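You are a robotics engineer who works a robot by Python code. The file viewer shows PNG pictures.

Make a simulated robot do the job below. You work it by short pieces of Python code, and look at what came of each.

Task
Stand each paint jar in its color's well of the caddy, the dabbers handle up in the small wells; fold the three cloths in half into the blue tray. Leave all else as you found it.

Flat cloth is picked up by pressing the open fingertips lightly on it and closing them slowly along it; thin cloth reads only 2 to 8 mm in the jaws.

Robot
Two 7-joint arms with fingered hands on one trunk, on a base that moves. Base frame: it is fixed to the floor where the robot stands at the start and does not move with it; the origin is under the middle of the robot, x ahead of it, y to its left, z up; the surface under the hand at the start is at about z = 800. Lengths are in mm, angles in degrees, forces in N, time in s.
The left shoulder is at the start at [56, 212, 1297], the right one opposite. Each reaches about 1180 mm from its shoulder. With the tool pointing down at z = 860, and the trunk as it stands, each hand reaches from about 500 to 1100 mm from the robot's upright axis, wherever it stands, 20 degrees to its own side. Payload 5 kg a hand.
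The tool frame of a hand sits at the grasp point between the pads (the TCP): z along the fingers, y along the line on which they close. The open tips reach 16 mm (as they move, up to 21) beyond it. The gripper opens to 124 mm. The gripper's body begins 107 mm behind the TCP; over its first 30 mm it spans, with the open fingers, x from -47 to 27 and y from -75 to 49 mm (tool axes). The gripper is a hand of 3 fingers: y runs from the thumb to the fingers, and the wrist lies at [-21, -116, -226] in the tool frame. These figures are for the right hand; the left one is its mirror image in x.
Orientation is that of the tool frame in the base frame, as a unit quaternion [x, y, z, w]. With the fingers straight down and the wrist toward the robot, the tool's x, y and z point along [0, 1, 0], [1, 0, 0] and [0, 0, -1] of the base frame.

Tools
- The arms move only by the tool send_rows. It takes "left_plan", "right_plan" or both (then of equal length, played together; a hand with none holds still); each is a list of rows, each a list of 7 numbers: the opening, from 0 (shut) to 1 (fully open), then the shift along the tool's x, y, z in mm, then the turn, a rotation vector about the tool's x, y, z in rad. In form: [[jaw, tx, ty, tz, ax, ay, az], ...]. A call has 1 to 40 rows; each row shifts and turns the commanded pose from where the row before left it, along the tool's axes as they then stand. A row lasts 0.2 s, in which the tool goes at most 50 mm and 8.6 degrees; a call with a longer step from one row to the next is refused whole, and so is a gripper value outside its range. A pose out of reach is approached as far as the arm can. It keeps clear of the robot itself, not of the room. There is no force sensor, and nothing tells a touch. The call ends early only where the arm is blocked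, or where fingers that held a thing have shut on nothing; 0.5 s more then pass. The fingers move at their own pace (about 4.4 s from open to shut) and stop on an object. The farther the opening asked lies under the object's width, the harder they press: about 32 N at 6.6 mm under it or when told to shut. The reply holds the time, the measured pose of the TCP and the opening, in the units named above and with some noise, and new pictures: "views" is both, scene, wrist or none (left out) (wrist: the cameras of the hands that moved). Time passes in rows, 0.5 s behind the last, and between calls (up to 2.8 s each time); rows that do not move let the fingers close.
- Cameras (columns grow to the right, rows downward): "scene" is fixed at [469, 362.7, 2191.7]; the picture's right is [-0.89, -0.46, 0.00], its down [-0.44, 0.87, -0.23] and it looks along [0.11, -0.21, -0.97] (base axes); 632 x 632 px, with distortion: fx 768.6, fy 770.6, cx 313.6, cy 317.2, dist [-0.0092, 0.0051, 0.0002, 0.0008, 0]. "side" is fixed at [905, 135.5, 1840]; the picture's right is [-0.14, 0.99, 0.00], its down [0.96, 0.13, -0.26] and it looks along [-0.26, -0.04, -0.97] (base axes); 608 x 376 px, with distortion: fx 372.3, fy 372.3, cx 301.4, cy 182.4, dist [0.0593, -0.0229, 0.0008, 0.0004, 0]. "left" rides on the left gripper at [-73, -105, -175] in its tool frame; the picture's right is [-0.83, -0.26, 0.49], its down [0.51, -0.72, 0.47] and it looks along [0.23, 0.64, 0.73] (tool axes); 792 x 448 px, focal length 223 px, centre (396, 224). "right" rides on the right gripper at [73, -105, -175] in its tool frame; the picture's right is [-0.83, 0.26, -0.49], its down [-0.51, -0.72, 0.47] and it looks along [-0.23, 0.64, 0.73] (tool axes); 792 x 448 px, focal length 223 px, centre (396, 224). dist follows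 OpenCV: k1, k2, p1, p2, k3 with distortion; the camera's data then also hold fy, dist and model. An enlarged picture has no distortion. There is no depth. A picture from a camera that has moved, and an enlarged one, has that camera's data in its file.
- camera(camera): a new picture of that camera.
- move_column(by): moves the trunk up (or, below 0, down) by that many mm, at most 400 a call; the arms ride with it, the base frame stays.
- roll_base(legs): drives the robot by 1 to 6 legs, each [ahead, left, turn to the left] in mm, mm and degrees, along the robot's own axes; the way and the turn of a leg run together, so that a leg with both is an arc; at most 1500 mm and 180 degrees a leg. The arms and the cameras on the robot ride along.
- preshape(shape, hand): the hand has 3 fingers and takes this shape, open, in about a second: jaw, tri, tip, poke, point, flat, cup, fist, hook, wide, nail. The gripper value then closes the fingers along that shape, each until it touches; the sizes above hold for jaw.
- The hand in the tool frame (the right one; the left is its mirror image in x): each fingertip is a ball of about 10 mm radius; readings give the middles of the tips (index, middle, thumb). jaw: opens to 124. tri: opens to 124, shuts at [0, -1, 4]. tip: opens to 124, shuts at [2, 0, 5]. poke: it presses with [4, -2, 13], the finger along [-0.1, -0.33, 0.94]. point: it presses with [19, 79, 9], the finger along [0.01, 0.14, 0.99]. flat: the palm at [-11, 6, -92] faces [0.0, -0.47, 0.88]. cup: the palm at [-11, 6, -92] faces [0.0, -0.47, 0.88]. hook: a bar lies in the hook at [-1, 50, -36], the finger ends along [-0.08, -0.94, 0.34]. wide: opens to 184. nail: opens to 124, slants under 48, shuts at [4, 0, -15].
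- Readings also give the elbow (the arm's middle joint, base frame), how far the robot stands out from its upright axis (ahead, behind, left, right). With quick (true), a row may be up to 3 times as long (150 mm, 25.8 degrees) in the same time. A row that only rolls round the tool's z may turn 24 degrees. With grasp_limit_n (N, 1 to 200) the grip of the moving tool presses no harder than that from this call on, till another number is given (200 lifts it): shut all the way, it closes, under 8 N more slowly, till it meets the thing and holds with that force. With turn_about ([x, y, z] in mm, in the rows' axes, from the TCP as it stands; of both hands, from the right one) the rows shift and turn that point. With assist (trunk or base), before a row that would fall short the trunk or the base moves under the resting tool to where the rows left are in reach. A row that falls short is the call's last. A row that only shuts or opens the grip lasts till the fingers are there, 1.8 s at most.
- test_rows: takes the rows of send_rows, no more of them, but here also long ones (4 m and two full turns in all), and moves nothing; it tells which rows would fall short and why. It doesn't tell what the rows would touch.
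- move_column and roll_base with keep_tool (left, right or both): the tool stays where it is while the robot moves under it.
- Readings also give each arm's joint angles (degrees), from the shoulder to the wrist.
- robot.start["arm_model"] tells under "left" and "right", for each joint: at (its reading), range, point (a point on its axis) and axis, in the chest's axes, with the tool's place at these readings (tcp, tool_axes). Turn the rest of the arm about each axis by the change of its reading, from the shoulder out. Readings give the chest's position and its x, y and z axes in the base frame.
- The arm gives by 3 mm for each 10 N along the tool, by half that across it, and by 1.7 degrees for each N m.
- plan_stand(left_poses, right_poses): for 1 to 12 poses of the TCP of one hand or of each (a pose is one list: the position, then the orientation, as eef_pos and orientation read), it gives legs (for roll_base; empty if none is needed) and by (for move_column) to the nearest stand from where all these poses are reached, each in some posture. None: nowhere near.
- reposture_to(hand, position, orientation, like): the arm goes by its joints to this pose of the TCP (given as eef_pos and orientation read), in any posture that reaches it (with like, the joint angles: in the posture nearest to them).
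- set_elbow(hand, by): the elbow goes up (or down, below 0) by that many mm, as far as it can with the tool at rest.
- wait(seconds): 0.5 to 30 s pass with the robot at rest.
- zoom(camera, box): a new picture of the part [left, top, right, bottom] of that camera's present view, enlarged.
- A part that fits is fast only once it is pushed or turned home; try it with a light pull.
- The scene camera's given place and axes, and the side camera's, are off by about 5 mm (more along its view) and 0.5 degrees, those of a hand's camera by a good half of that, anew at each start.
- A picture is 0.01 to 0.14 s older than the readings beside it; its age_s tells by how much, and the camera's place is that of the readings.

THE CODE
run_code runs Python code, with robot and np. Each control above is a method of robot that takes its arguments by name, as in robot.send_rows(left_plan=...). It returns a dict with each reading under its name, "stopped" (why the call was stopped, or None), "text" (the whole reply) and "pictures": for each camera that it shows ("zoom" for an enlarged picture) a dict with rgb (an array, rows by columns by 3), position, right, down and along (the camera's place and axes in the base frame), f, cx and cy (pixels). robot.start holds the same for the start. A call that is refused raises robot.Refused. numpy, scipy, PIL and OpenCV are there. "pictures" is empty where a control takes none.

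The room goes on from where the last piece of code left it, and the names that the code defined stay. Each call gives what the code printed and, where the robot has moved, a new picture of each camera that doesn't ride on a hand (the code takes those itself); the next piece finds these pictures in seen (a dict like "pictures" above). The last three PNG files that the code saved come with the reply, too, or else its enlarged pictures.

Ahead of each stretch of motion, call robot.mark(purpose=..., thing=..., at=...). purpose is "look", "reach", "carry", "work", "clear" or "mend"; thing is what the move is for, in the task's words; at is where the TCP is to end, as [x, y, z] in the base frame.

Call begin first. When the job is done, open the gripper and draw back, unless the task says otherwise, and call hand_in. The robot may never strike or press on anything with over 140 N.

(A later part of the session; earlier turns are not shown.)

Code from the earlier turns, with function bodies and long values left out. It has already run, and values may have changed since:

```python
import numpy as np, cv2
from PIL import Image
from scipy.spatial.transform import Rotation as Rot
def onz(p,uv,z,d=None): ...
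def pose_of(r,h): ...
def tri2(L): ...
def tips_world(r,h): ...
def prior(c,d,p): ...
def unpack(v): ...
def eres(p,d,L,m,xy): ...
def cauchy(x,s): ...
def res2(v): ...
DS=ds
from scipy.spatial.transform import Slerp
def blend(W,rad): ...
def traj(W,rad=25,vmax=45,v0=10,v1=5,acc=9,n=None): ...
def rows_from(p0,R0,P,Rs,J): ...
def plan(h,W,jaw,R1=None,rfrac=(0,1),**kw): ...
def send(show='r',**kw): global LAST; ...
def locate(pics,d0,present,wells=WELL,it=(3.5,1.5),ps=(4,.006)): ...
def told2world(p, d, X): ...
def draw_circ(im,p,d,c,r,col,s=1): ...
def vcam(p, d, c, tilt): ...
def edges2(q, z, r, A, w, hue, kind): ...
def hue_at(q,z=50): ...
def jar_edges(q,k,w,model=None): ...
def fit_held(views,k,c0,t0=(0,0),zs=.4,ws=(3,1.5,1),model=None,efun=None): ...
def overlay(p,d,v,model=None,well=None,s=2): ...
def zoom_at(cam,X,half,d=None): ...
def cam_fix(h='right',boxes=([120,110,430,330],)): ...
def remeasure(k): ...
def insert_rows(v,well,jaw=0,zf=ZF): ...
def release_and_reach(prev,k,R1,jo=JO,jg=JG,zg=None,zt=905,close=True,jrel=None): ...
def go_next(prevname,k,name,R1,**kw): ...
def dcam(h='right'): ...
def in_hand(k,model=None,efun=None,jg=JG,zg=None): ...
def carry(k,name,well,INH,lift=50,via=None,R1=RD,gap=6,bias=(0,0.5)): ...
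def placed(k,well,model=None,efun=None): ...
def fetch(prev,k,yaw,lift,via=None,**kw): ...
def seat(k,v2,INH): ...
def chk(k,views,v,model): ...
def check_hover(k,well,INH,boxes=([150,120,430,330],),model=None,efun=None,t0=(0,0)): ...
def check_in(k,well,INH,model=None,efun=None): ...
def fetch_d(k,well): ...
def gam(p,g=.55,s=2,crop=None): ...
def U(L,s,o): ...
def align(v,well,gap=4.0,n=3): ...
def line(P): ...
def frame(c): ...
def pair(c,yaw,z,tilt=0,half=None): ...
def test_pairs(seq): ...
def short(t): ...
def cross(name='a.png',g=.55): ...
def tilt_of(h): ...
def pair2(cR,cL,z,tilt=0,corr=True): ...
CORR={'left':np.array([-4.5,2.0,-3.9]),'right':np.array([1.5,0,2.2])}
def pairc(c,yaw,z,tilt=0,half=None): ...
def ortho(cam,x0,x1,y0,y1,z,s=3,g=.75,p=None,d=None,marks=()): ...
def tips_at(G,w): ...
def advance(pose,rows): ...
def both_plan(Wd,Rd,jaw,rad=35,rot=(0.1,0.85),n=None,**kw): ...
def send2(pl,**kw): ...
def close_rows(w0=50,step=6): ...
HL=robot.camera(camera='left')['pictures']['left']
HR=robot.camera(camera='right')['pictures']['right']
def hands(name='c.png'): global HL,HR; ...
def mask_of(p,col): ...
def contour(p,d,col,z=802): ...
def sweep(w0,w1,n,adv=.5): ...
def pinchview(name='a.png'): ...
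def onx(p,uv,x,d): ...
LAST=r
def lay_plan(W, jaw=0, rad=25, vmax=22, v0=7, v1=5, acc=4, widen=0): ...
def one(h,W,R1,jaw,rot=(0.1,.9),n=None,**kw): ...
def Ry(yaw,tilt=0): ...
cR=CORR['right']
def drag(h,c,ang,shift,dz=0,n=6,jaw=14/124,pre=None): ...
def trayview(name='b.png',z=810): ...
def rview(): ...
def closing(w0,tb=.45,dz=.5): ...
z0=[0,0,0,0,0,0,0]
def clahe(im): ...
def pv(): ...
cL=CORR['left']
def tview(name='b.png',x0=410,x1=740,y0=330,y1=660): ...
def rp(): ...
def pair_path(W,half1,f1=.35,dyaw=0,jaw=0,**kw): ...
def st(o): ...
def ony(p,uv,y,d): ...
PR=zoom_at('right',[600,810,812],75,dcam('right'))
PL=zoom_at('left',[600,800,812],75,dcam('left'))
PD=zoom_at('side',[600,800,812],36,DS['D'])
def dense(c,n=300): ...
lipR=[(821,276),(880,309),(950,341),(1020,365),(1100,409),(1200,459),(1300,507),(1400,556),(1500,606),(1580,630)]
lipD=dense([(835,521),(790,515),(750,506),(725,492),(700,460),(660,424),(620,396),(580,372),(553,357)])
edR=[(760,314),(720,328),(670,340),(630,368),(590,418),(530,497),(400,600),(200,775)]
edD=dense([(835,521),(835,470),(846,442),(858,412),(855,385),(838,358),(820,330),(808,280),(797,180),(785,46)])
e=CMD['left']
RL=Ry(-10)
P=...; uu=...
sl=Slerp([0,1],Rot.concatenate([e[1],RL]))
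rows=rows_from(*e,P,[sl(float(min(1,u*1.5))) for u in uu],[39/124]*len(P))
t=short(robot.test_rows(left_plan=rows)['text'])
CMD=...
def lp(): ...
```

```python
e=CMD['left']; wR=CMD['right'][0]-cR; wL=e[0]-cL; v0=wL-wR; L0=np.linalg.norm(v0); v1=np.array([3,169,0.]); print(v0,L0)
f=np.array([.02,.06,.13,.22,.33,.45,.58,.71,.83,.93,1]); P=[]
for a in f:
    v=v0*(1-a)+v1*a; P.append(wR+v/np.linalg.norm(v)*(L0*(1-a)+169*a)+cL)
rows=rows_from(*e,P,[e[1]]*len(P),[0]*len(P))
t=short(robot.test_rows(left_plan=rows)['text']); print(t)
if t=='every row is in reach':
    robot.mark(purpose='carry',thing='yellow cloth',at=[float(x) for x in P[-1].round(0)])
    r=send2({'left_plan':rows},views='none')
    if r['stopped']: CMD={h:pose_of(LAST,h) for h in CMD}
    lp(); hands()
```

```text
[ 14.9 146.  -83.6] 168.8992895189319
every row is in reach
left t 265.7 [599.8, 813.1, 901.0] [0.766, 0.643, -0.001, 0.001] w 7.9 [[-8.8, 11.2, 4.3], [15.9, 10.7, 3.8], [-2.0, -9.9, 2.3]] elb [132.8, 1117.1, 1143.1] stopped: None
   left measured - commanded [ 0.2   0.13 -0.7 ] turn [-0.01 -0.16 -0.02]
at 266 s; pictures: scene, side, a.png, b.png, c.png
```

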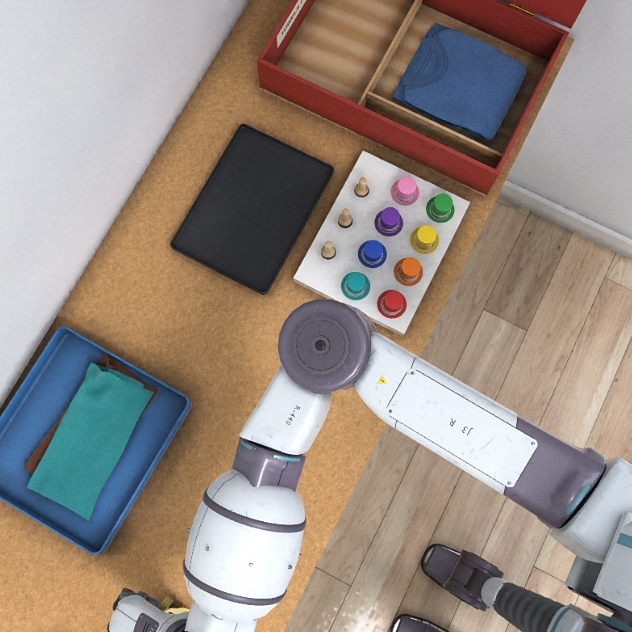

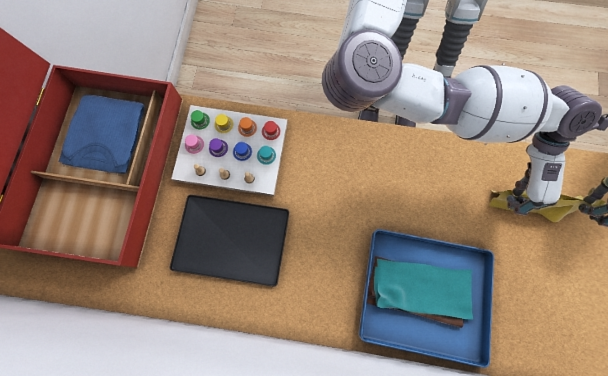

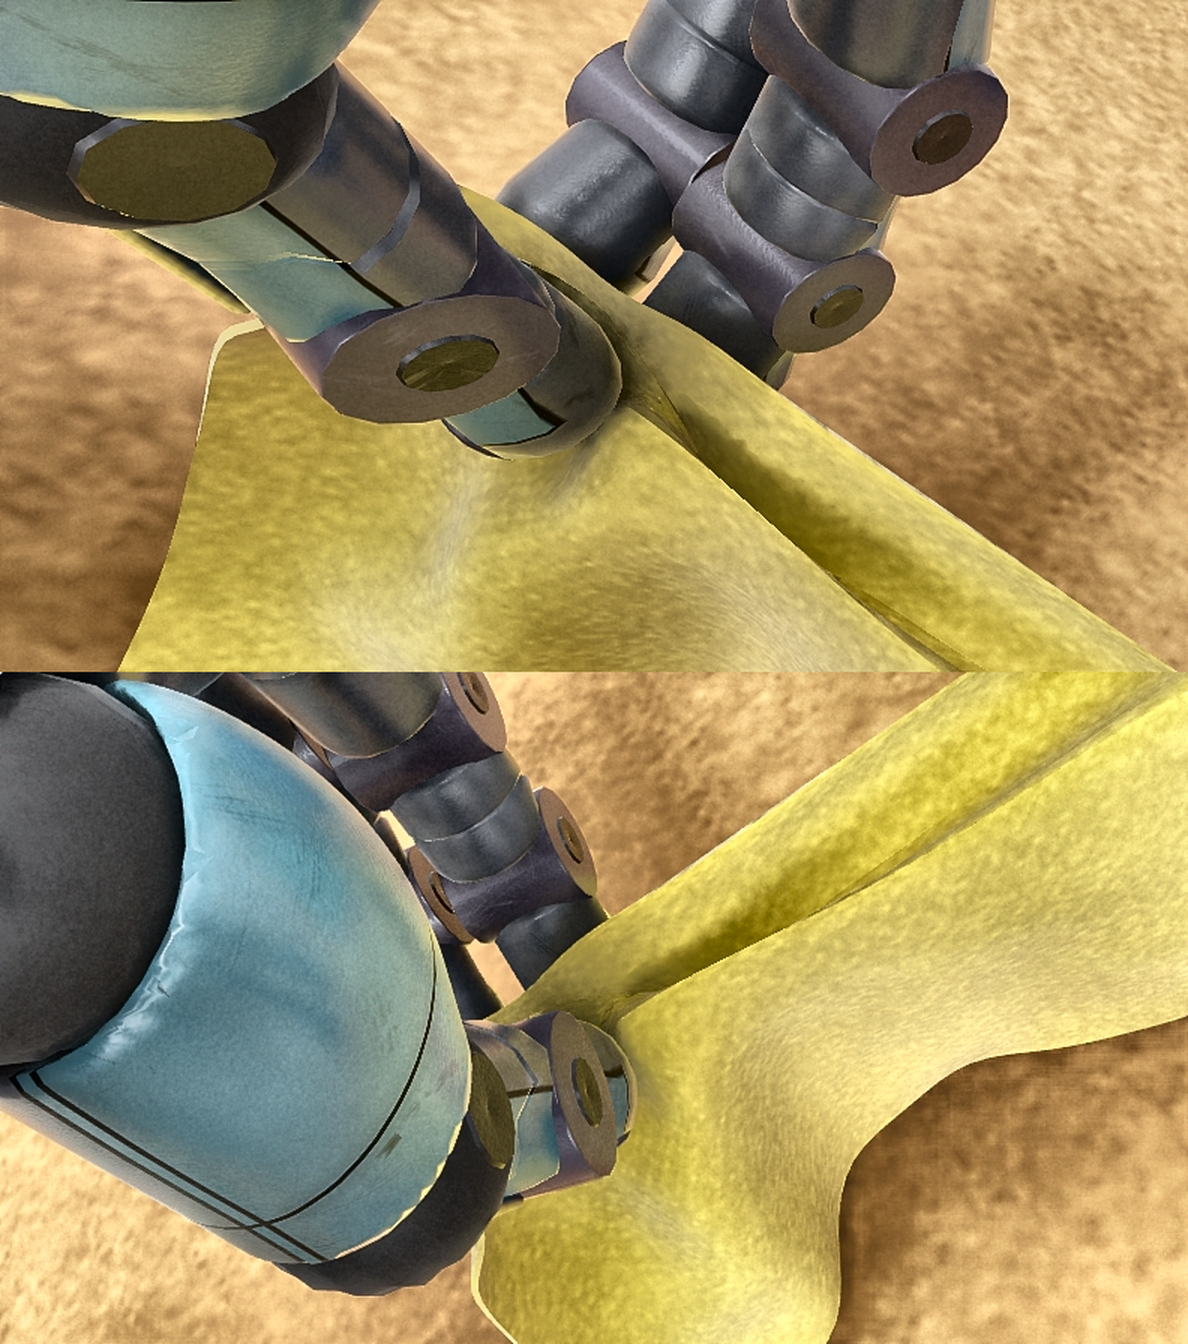

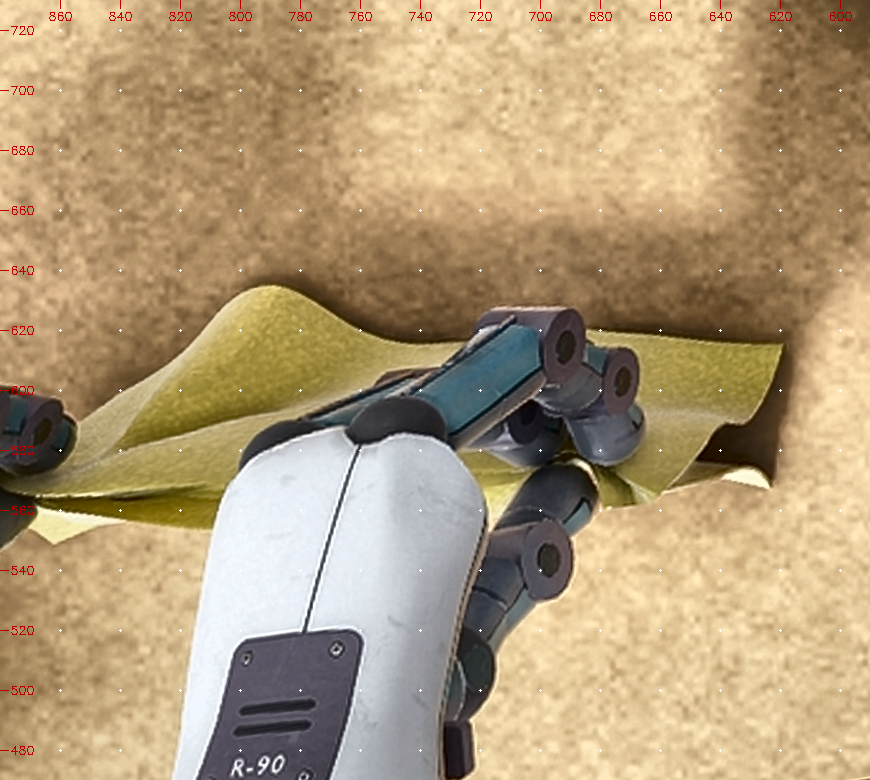

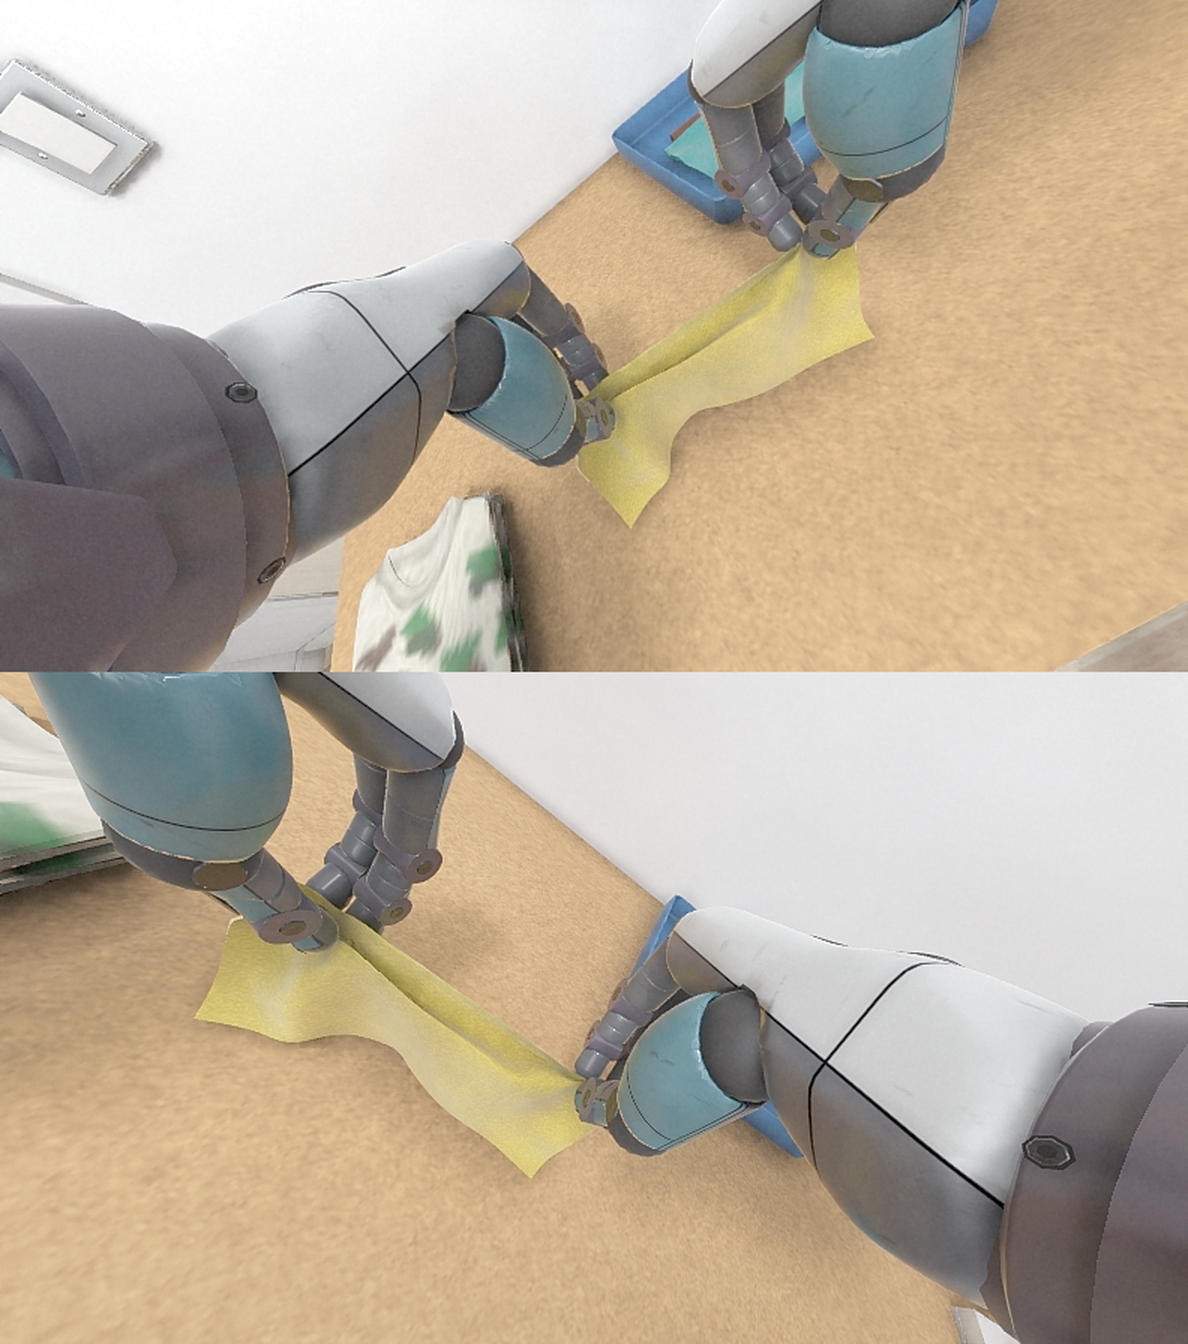

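```python
pl=pair_path([(604,724,950),(640,670,988),(781,446,988)],(3,84.7,0),f1=.6,dyaw=0,rad=45,vmax=26,v0=5,v1=4,acc=2.5)
t=short(robot.test_rows(**pl)['text']); print(t)
if t=='every row is in reach':
    robot.mark(purpose='carry',thing='yellow cloth',at=[779.5,361,990])
    r=send2(pl,views='none')
    if r['stopped']: CMD={h:pose_of(LAST,h) for h in CMD}
    hands()
    m=(pose_of(LAST,'left')[0]+pose_of(LAST,'right')[0])/2-[0,0,70]
    a=gam(zoom_at('side',m,60,DS['D']),.8,1); b=gam(zoom_at('scene',m,100,DS['S']),.8,1)
    Image.fromarray(clahe(a)).resize((1520,940),Image.LANCZOS).save('a.png'); Image.fromarray(clahe(b)).resize((948,948),Image.LANCZOS).save('b.png')
```

```text
from [602.6  726.49 905.6 ] [ 1.5  84.49  0.  ] 169.0 22 rows
every row is in reach
left t 271.3 [779.7, 532.4, 984.0] [0.765, 0.643, -0.001, 0.0] w 7.9 [[-8.8, 11.2, 4.3], [15.9, 10.7, 3.8], [-1.9, -8.8, 2.0]] elb [400.0, 883.2, 1042.0] stopped: None
right t 271.3 [779.8, 361.7, 989.2] [0.681, 0.732, 0.003, 0.004] w 6.6 [[8.0, 11.7, 3.9], [-16.5, 10.6, 3.8], [1.7, -8.1, 1.6]] elb [440.1, -40.1, 1303.0] stopped: None
   left measured - commanded [ 0.2 -0.3 -0.1] turn [ 0.07 -0.09 -0.1 ]
   right measured - commanded [ 0.3  0.4 -1. ] turn [-0.  0.  0.]
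at 272 s; pictures: scene, side, c.png, a.png, b.png
```

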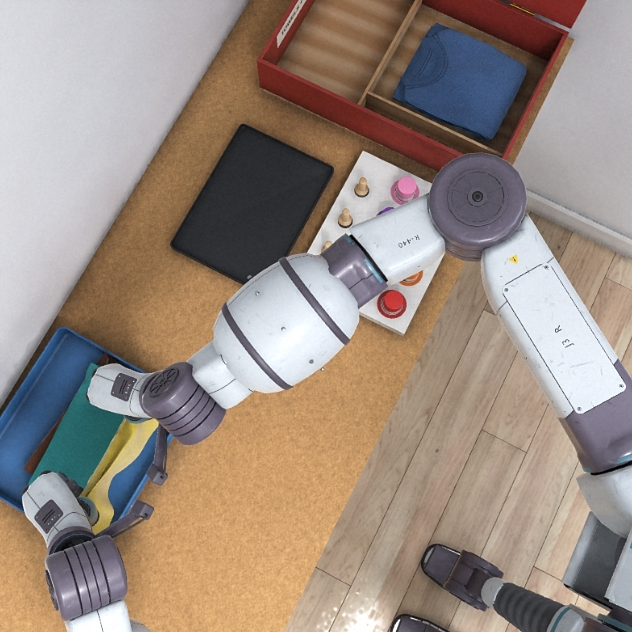

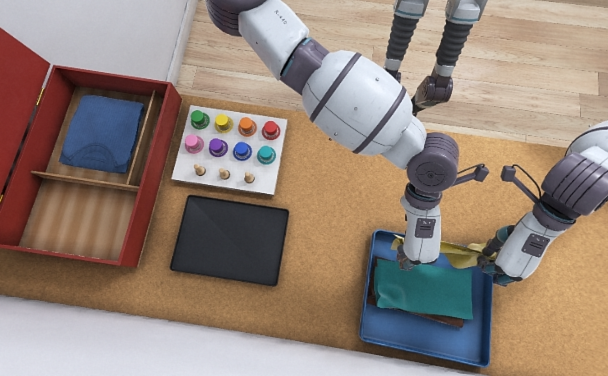

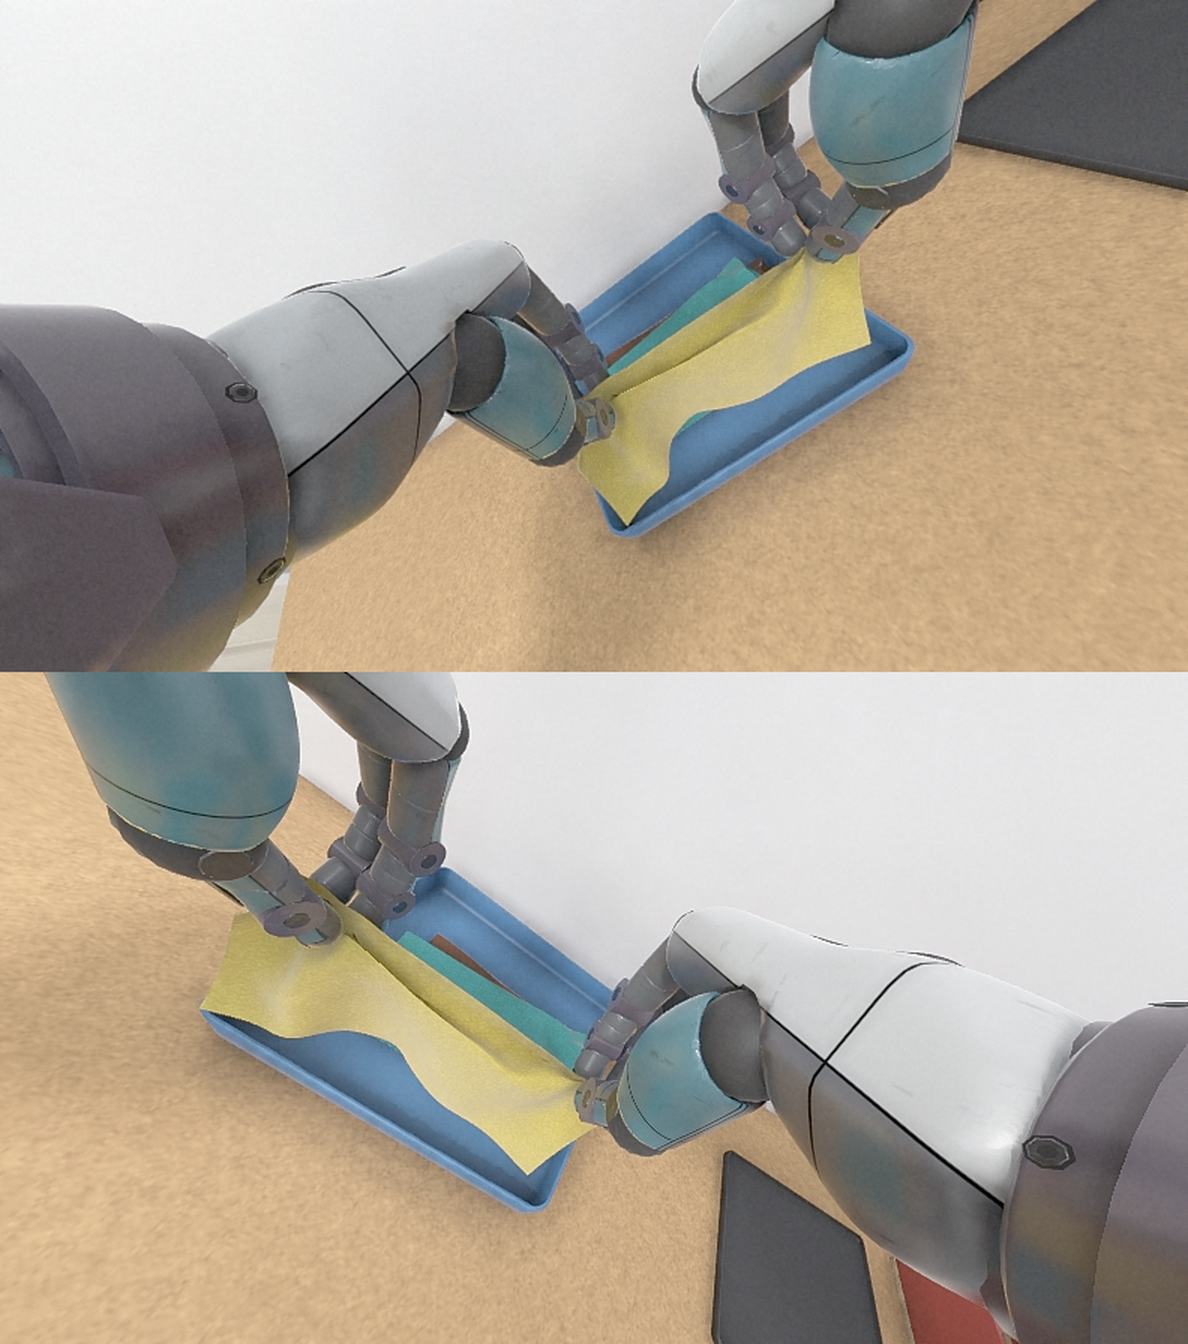

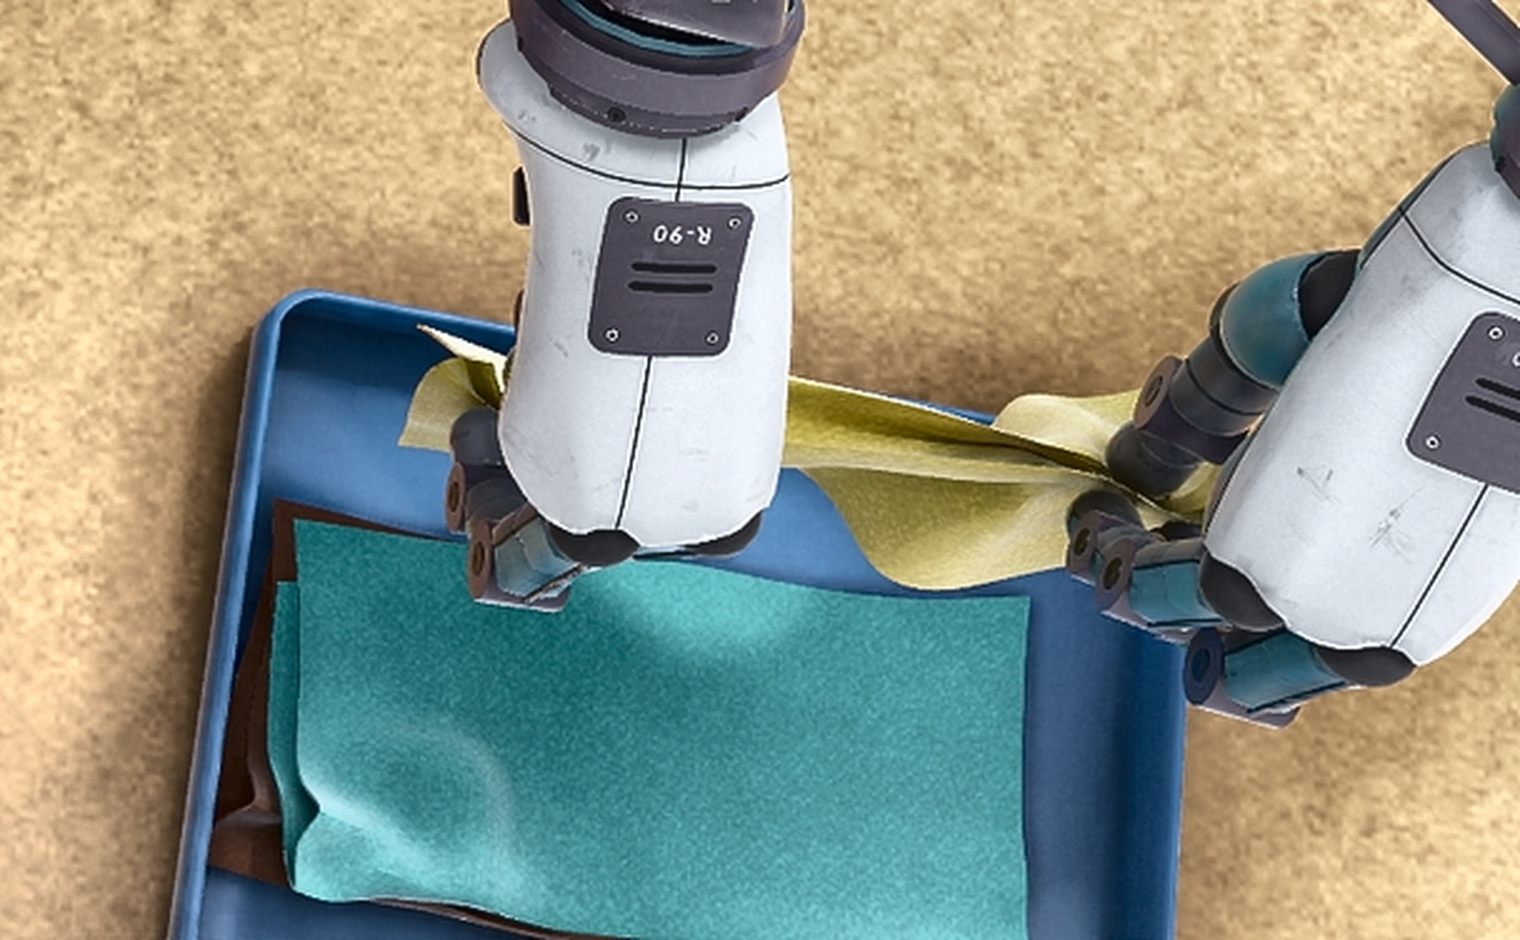

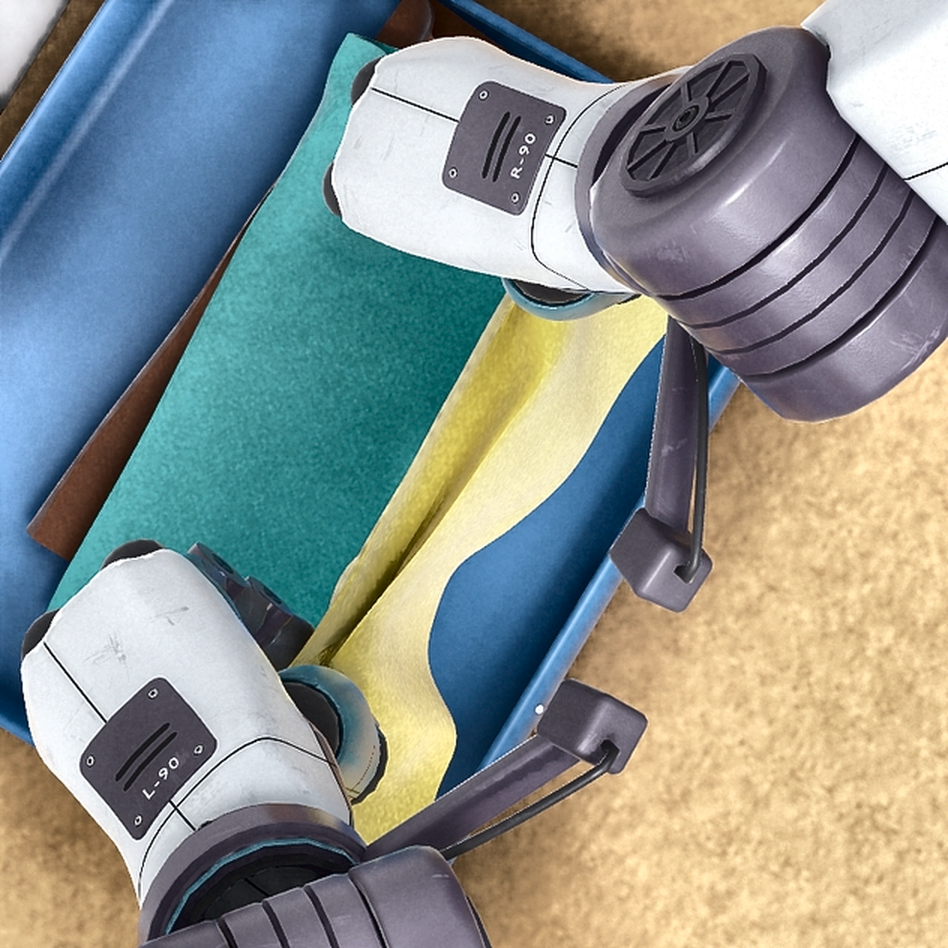

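```python
for n_,a,b in (('NR',(870,346),(528,1175)),('NL',(628,527),(201,1009))):
    print(n_,tri2([(HL,dcam('left'),np.array(a)/1.5),(HR,dcam('right'),np.array([b[0],b[1]-672])/1.5)]))
D=zoom_at('side',m,60,DS['D'])
for n_,uv in (('NR',(418,326)),('FR',(400,445)),('wave',(925,589))):
    print(n_,[onz(D,np.array(uv)/2.5,z,DS['D'])[0].round(1) for z in (875,885,895)])
print(tri2([(HL,dcam('left'),np.array([870,346])/1.5),(D,DS['D'],np.array([418,326])/2.5)]))
Image.fromarray(clahe(gam(zoom_at('side',[780,550,920],31.5,DS['D']),.8,2))).save('a.png')
Image.fromarray(clahe(gam(zoom_at('scene',[780,560,920],53,DS['S']),.8,2))).save('b.png')
```

```text
NR (array([745.11, 345.12, 870.13]), np.float64(0.3127762334924343))
NL (array([730.72, 573.86, 901.82]), np.float64(0.36289380384021325))
NR [array([743.9, 346.6, 875. ]), array([745.5, 344.4, 885. ]), array([747.2, 342.2, 895. ])]
FR [array([782.8, 344. , 875. ]), array([784. , 341.8, 885. ]), array([785.2, 339.6, 895. ])]
wave [array([803.9, 512. , 875. ]), array([804.9, 508. , 885. ]), array([805.9, 504.1, 895. ])]
(array([743.69, 346.81, 874.03]), np.float64(0.008138968179028986))
at 272 s; pictures: a.png, b.png
```

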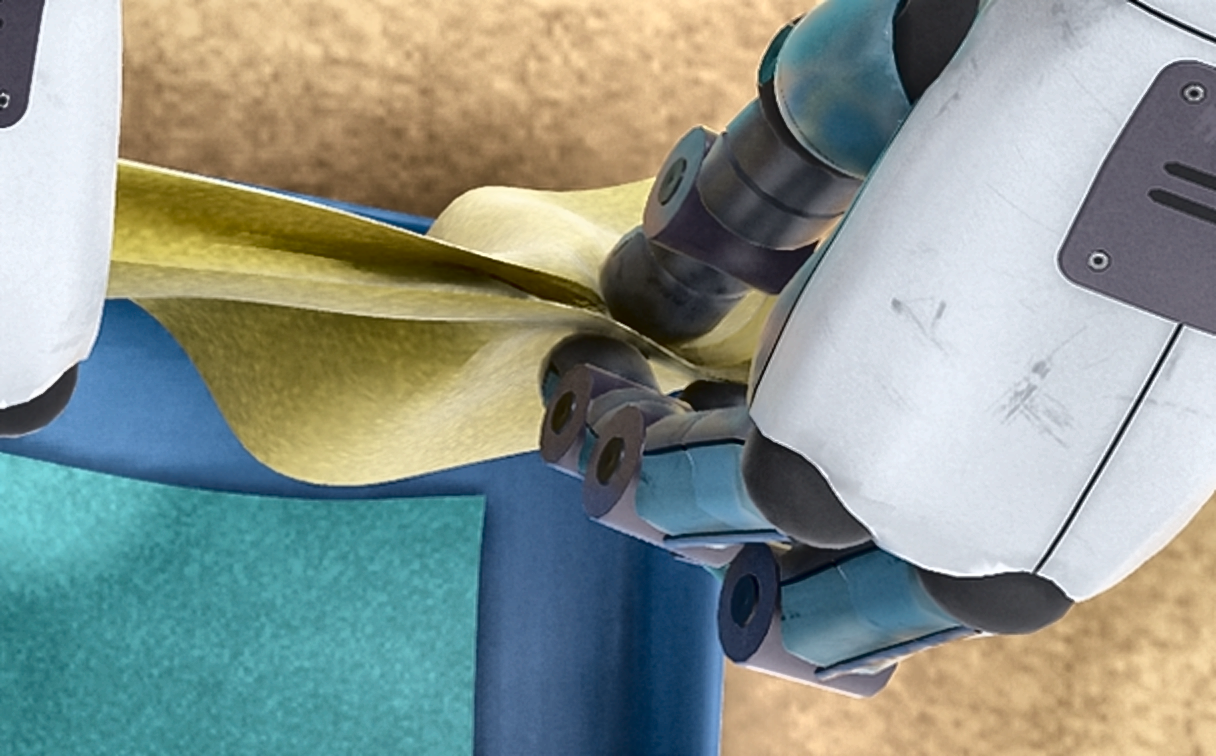

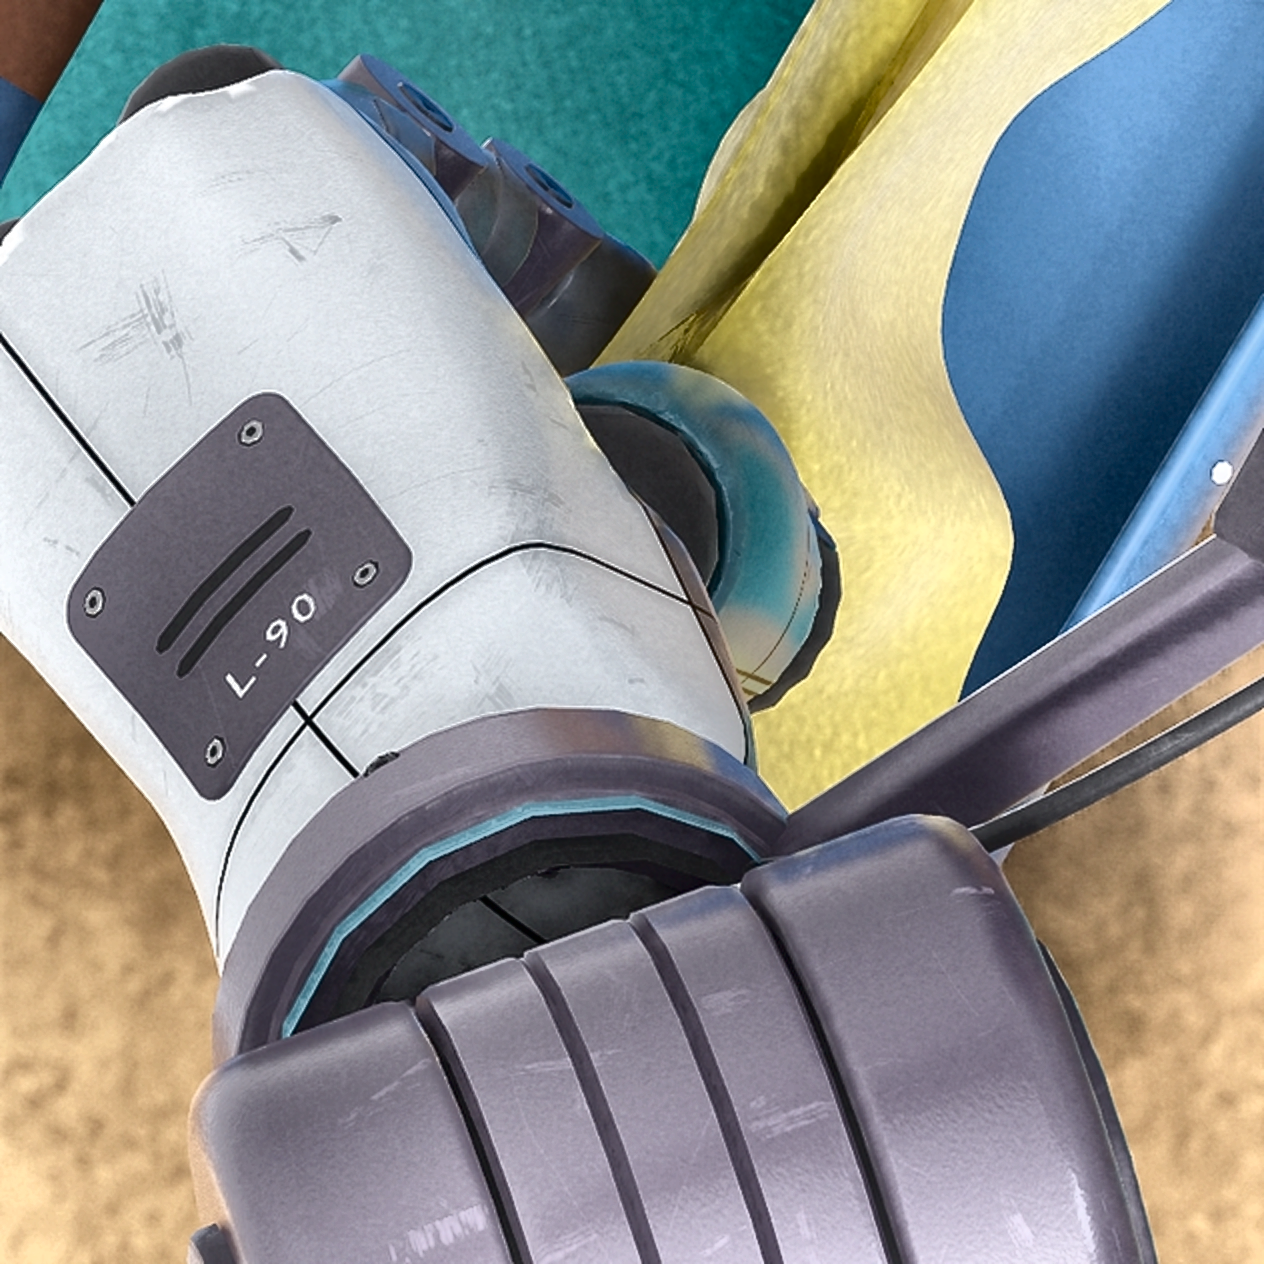

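```python
wl=CMD['left'][0]-cL; wr=CMD['right'][0]-cR; m0=(wl+wr)/2; v0=(wl-wr)/2
W=np.array([m0,(803,446,952),(813,446,924),(850,445,896),(886,444,864),(913,444,848)],float)
P,uu=traj(W,rad=18,vmax=18,v0=6,v1=5,acc=3.5)
s=np.r_[0,np.cumsum(np.linalg.norm(np.diff(W,axis=0),axis=1))]; s/=s[-1]
VK=np.array([v0,(3,84.5,-5),(2,84.4,-7),(0,84.8,-6),(-3,85.4,-4),(-4.5,85.8,-2)]); TK=[0,0,-2,-8,-15,-20]; YK=[0,0,-1,-3,-5,-6]
pl={}
for h,sg in (('left',1),('right',-1)):
    Ps=[p+sg*np.array([np.interp(u,s,VK[:,i]) for i in range(3)])+CORR[h] for p,u in zip(P,uu)]
    Rs=[Rot.from_euler('y',-np.interp(u,s,TK),degrees=True)*Rot.from_euler('z',np.interp(u,s,YK)*(h=='left'),degrees=True)*CMD[h][1] for u in uu]
    pl[h+'_plan']=rows_from(*CMD[h],Ps,Rs,[0]*len(P))
t=short(robot.test_rows(**pl)['text']); print(len(P),t)
if t=='every row is in reach':
    robot.mark(purpose='work',thing='yellow cloth',at=[919,358,852])
    r=send2(pl,views='none')
    if r['stopped']: CMD={h:pose_of(LAST,h) for h in CMD}
    hands(); trayview(z=815)
    a=clahe(gam(zoom_at('left',[865,370,825],70,dcam('left')),.9,1)); b=clahe(gam(zoom_at('right',[860,520,825],80,dcam('right')),.9,1))
    Image.fromarray(np.vstack([a,b])).resize((1188,1344),Image.LANCZOS).save('a.png')
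```

```text
14 every row is in reach
left t 274.9 [904.3, 532.3, 842.2] [0.787, 0.592, -0.138, -0.105] w 7.9 [[-8.8, 11.2, 4.3], [15.9, 10.7, 3.8], [-2.2, -9.8, 2.4]] elb [473.1, 754.1, 1079.0] stopped: None
right t 274.9 [918.8, 358.5, 851.2] [0.672, 0.721, -0.116, -0.125] w 6.6 [[8.0, 11.7, 3.9], [-16.5, 10.6, 3.8], [1.7, -8.1, 1.6]] elb [512.0, 122.9, 1217.2] stopped: None
   left measured - commanded [0.3 0.5 0.1] turn [0.   0.11 0.08]
   right measured - commanded [-0.2  0.3 -1. ] turn [0.19 0.12 0.1 ]
at 275 s; pictures: scene, side, c.png, b.png, a.png
```

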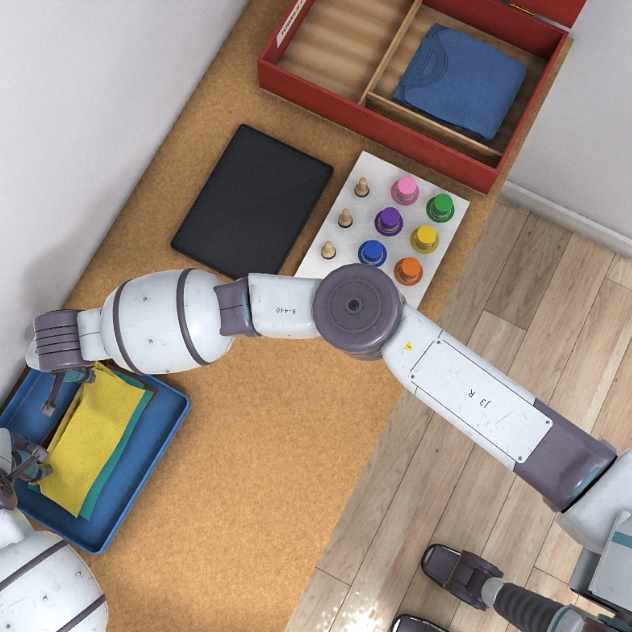

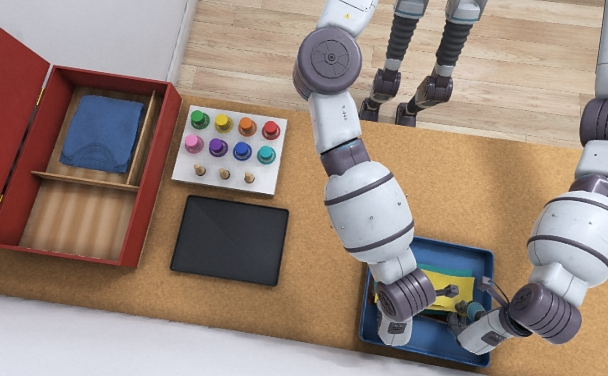

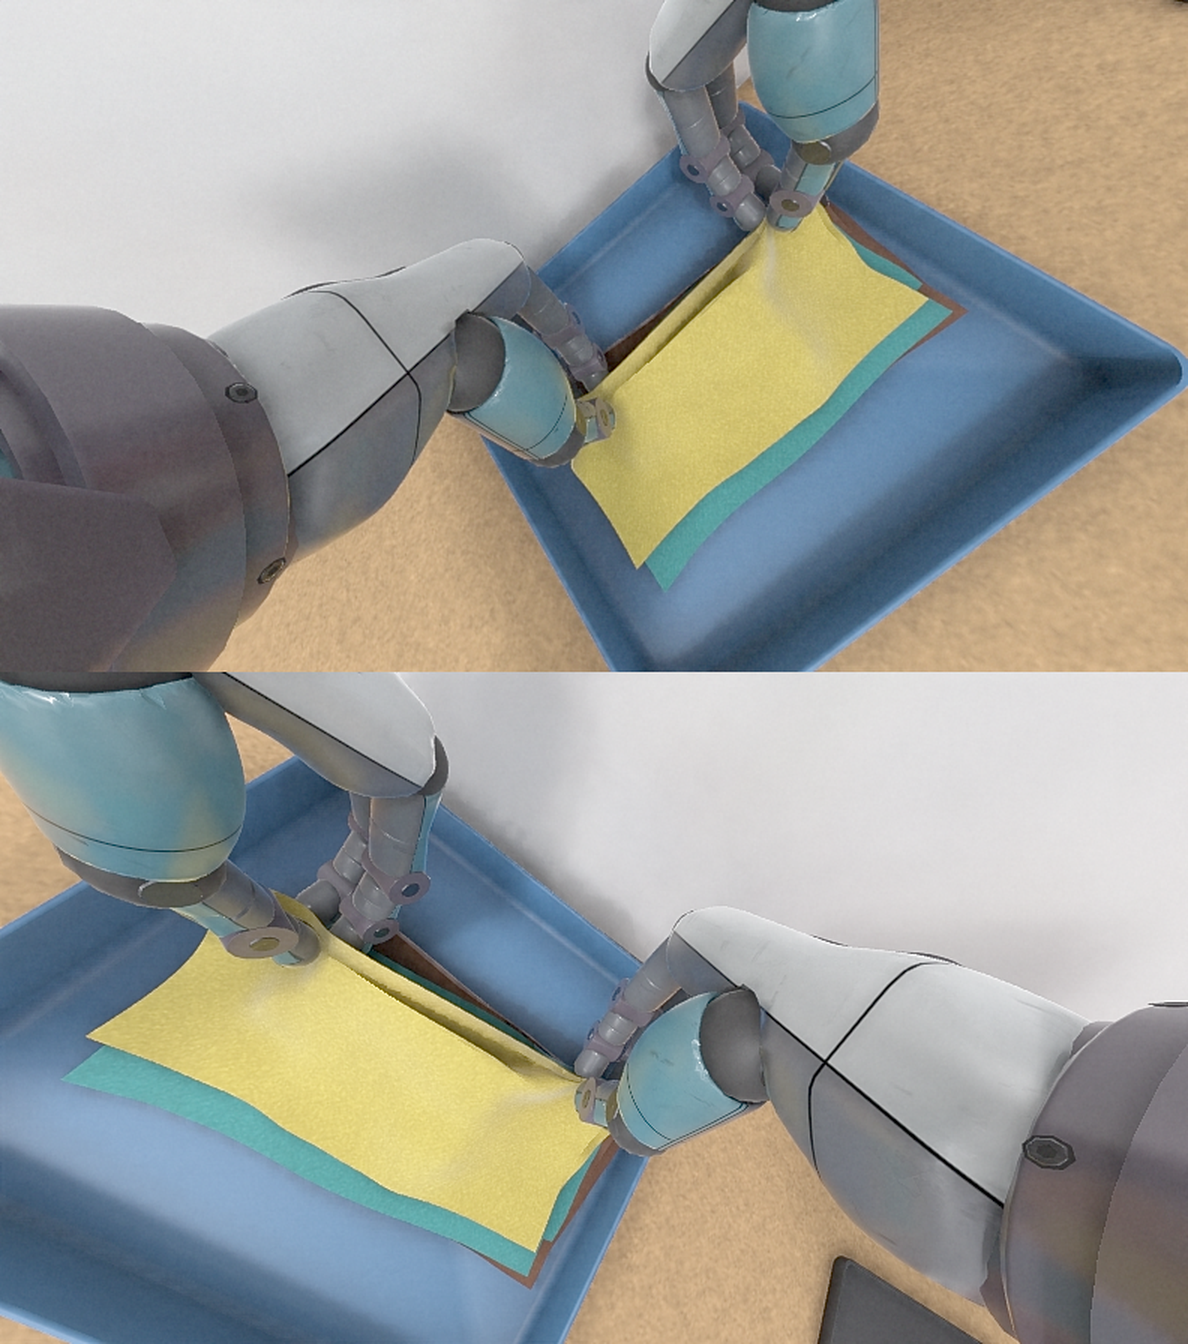

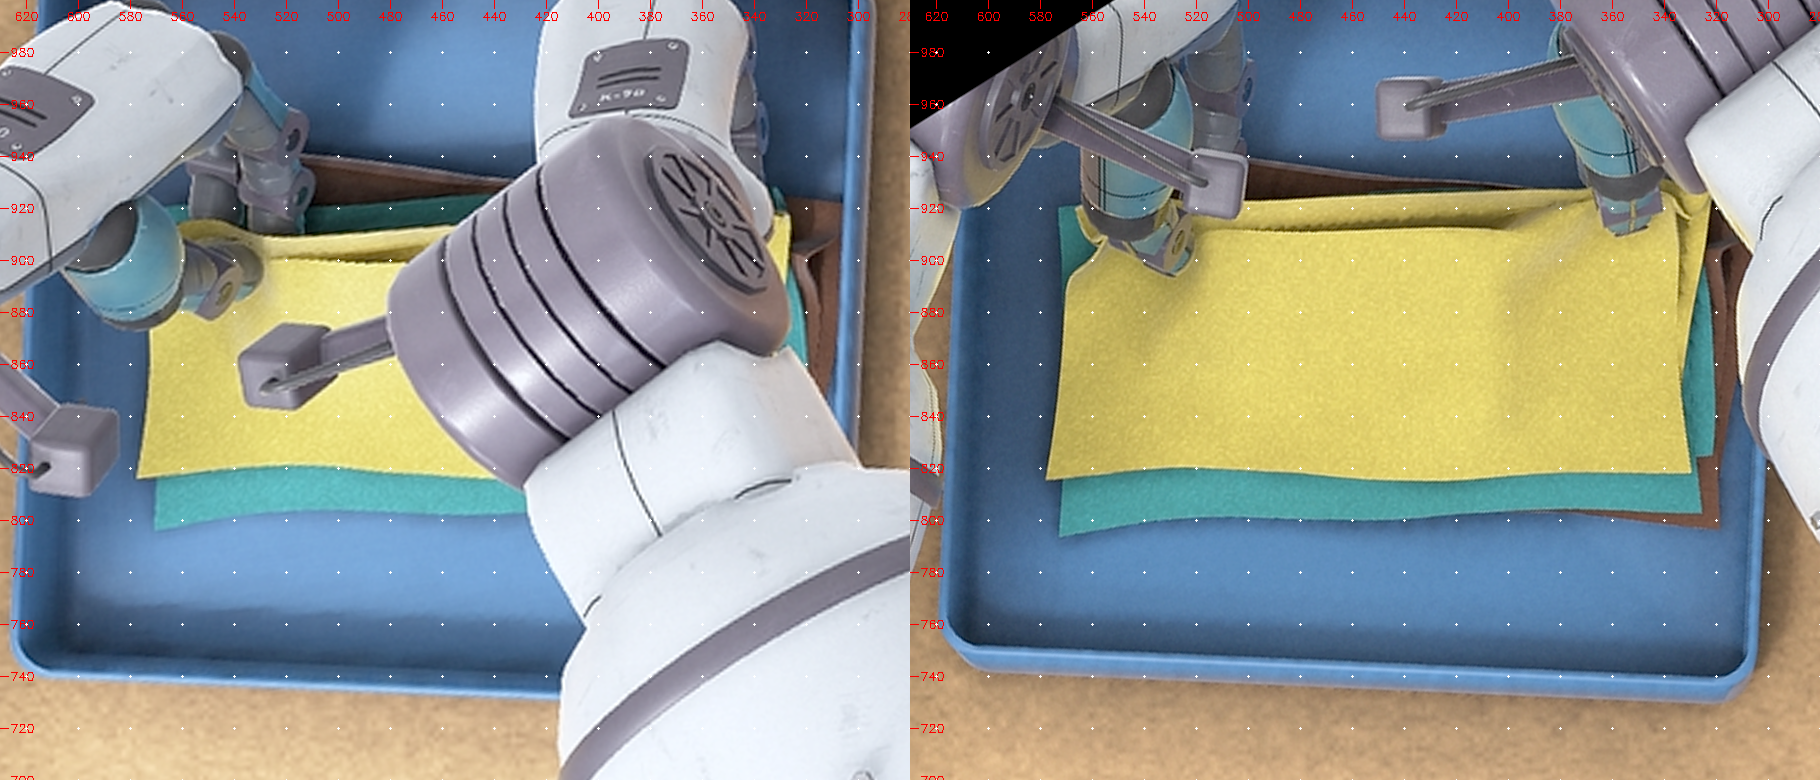

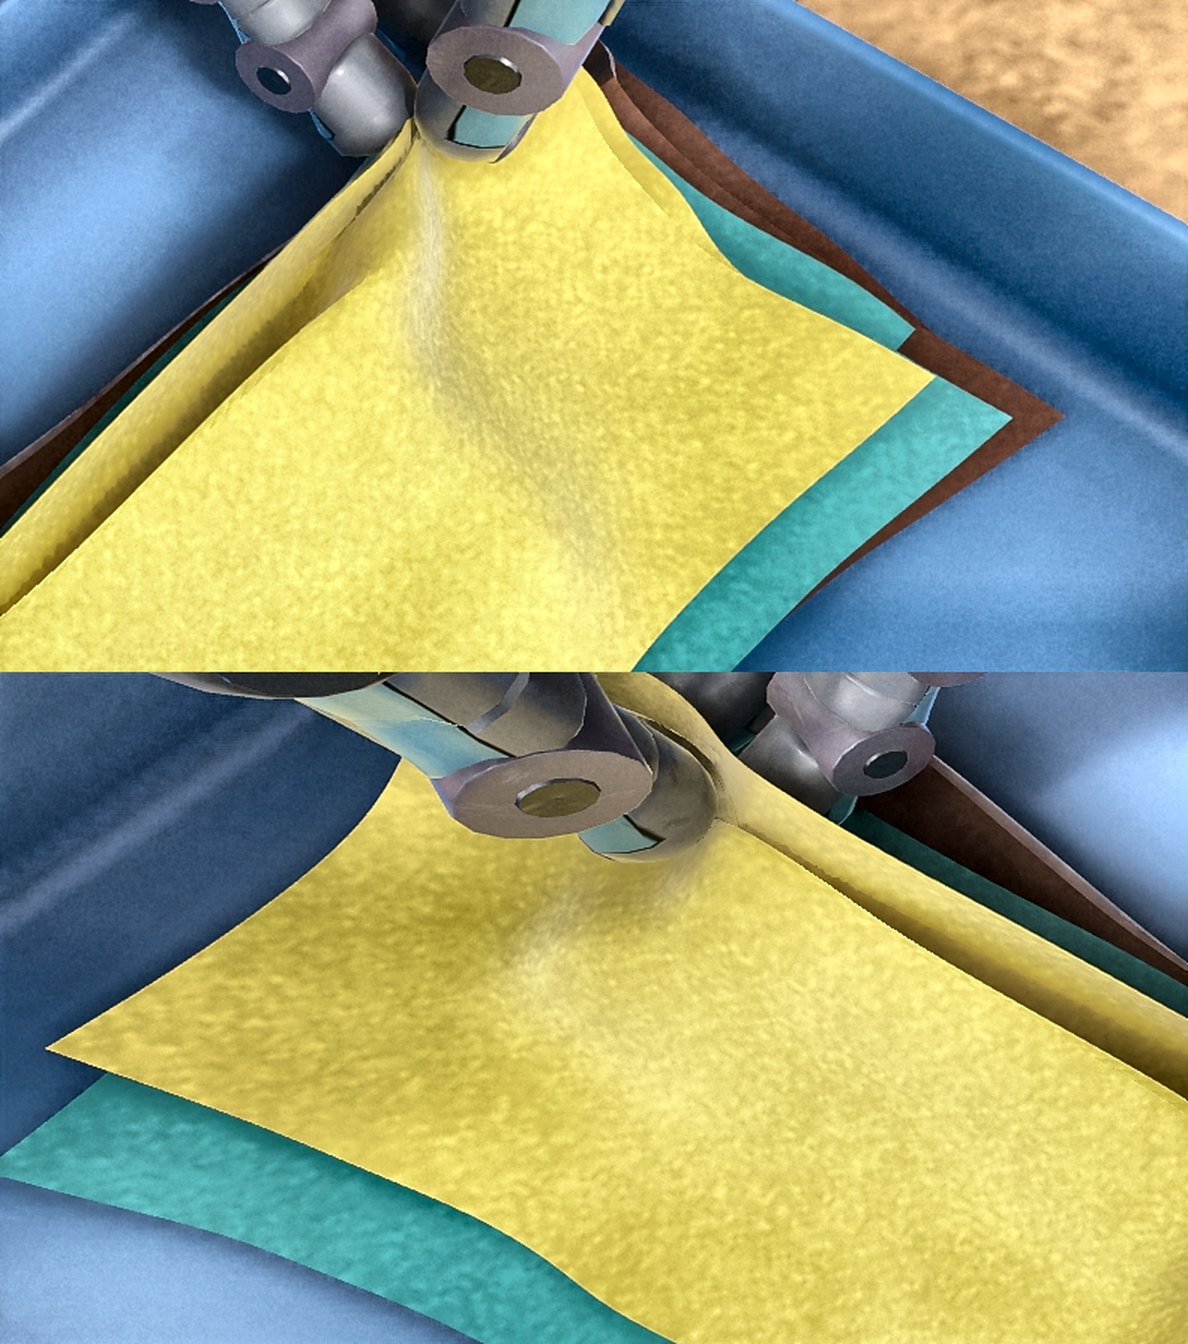

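```python
pl={}
D=np.cumsum([(0,0,.5),(2,0,1),(2,0,1.5),(2,0,2),(2,0,5),(0,0,11),(-3,0,17),(-5,0,17)],0); J=[17,23,29,32,32,32,32,32]
for h in ('left','right'):
    e=CMD[h]; pl[h+'_plan']=rows_from(*e,[e[0]+d*([1.5,1,1] if h=='left' else 1) for d in D],[e[1]]*len(D),[j/124 for j in J])
t=short(robot.test_rows(**pl)['text']); print(t)
if t=='every row is in reach':
    robot.mark(purpose='clear',thing='yellow cloth',at=[919,358,907])
    r=send2(pl,views='none')
    hands(); trayview(z=815)
    a=clahe(gam(zoom_at('left',[875,370,825],60,dcam('left')),.9,1)); b=clahe(gam(zoom_at('right',[870,520,825],65,dcam('right')),.9,1))
    Image.fromarray(np.vstack([a,b])).resize((1188,1344),Image.LANCZOS).save('a.png')
```

```text
every row is in reach
left t 278.7 [904.4, 531.0, 897.4] [0.787, 0.592, -0.137, -0.105] w 28.3 [[-7.9, 25.6, 4.6], [15.9, 25.2, 4.6], [0.0, -26.2, 3.8]] elb [480.1, 764.1, 1098.9] stopped: None
right t 278.7 [919.0, 358.1, 907.3] [0.672, 0.721, -0.116, -0.124] w 29.6 [[9.5, 25.9, 4.8], [-15.8, 26.3, 5.4], [-0.4, -25.7, 4.3]] elb [512.0, 111.0, 1251.0] stopped: None
   left measured - commanded [ 0.4 -0.8  0.3] turn [-0.06  0.2   0.07]
   right measured - commanded [ 0.  -0.1  0.1] turn [0.12 0.03 0.11]
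at 279 s; pictures: scene, side, c.png, b.png, a.png
```

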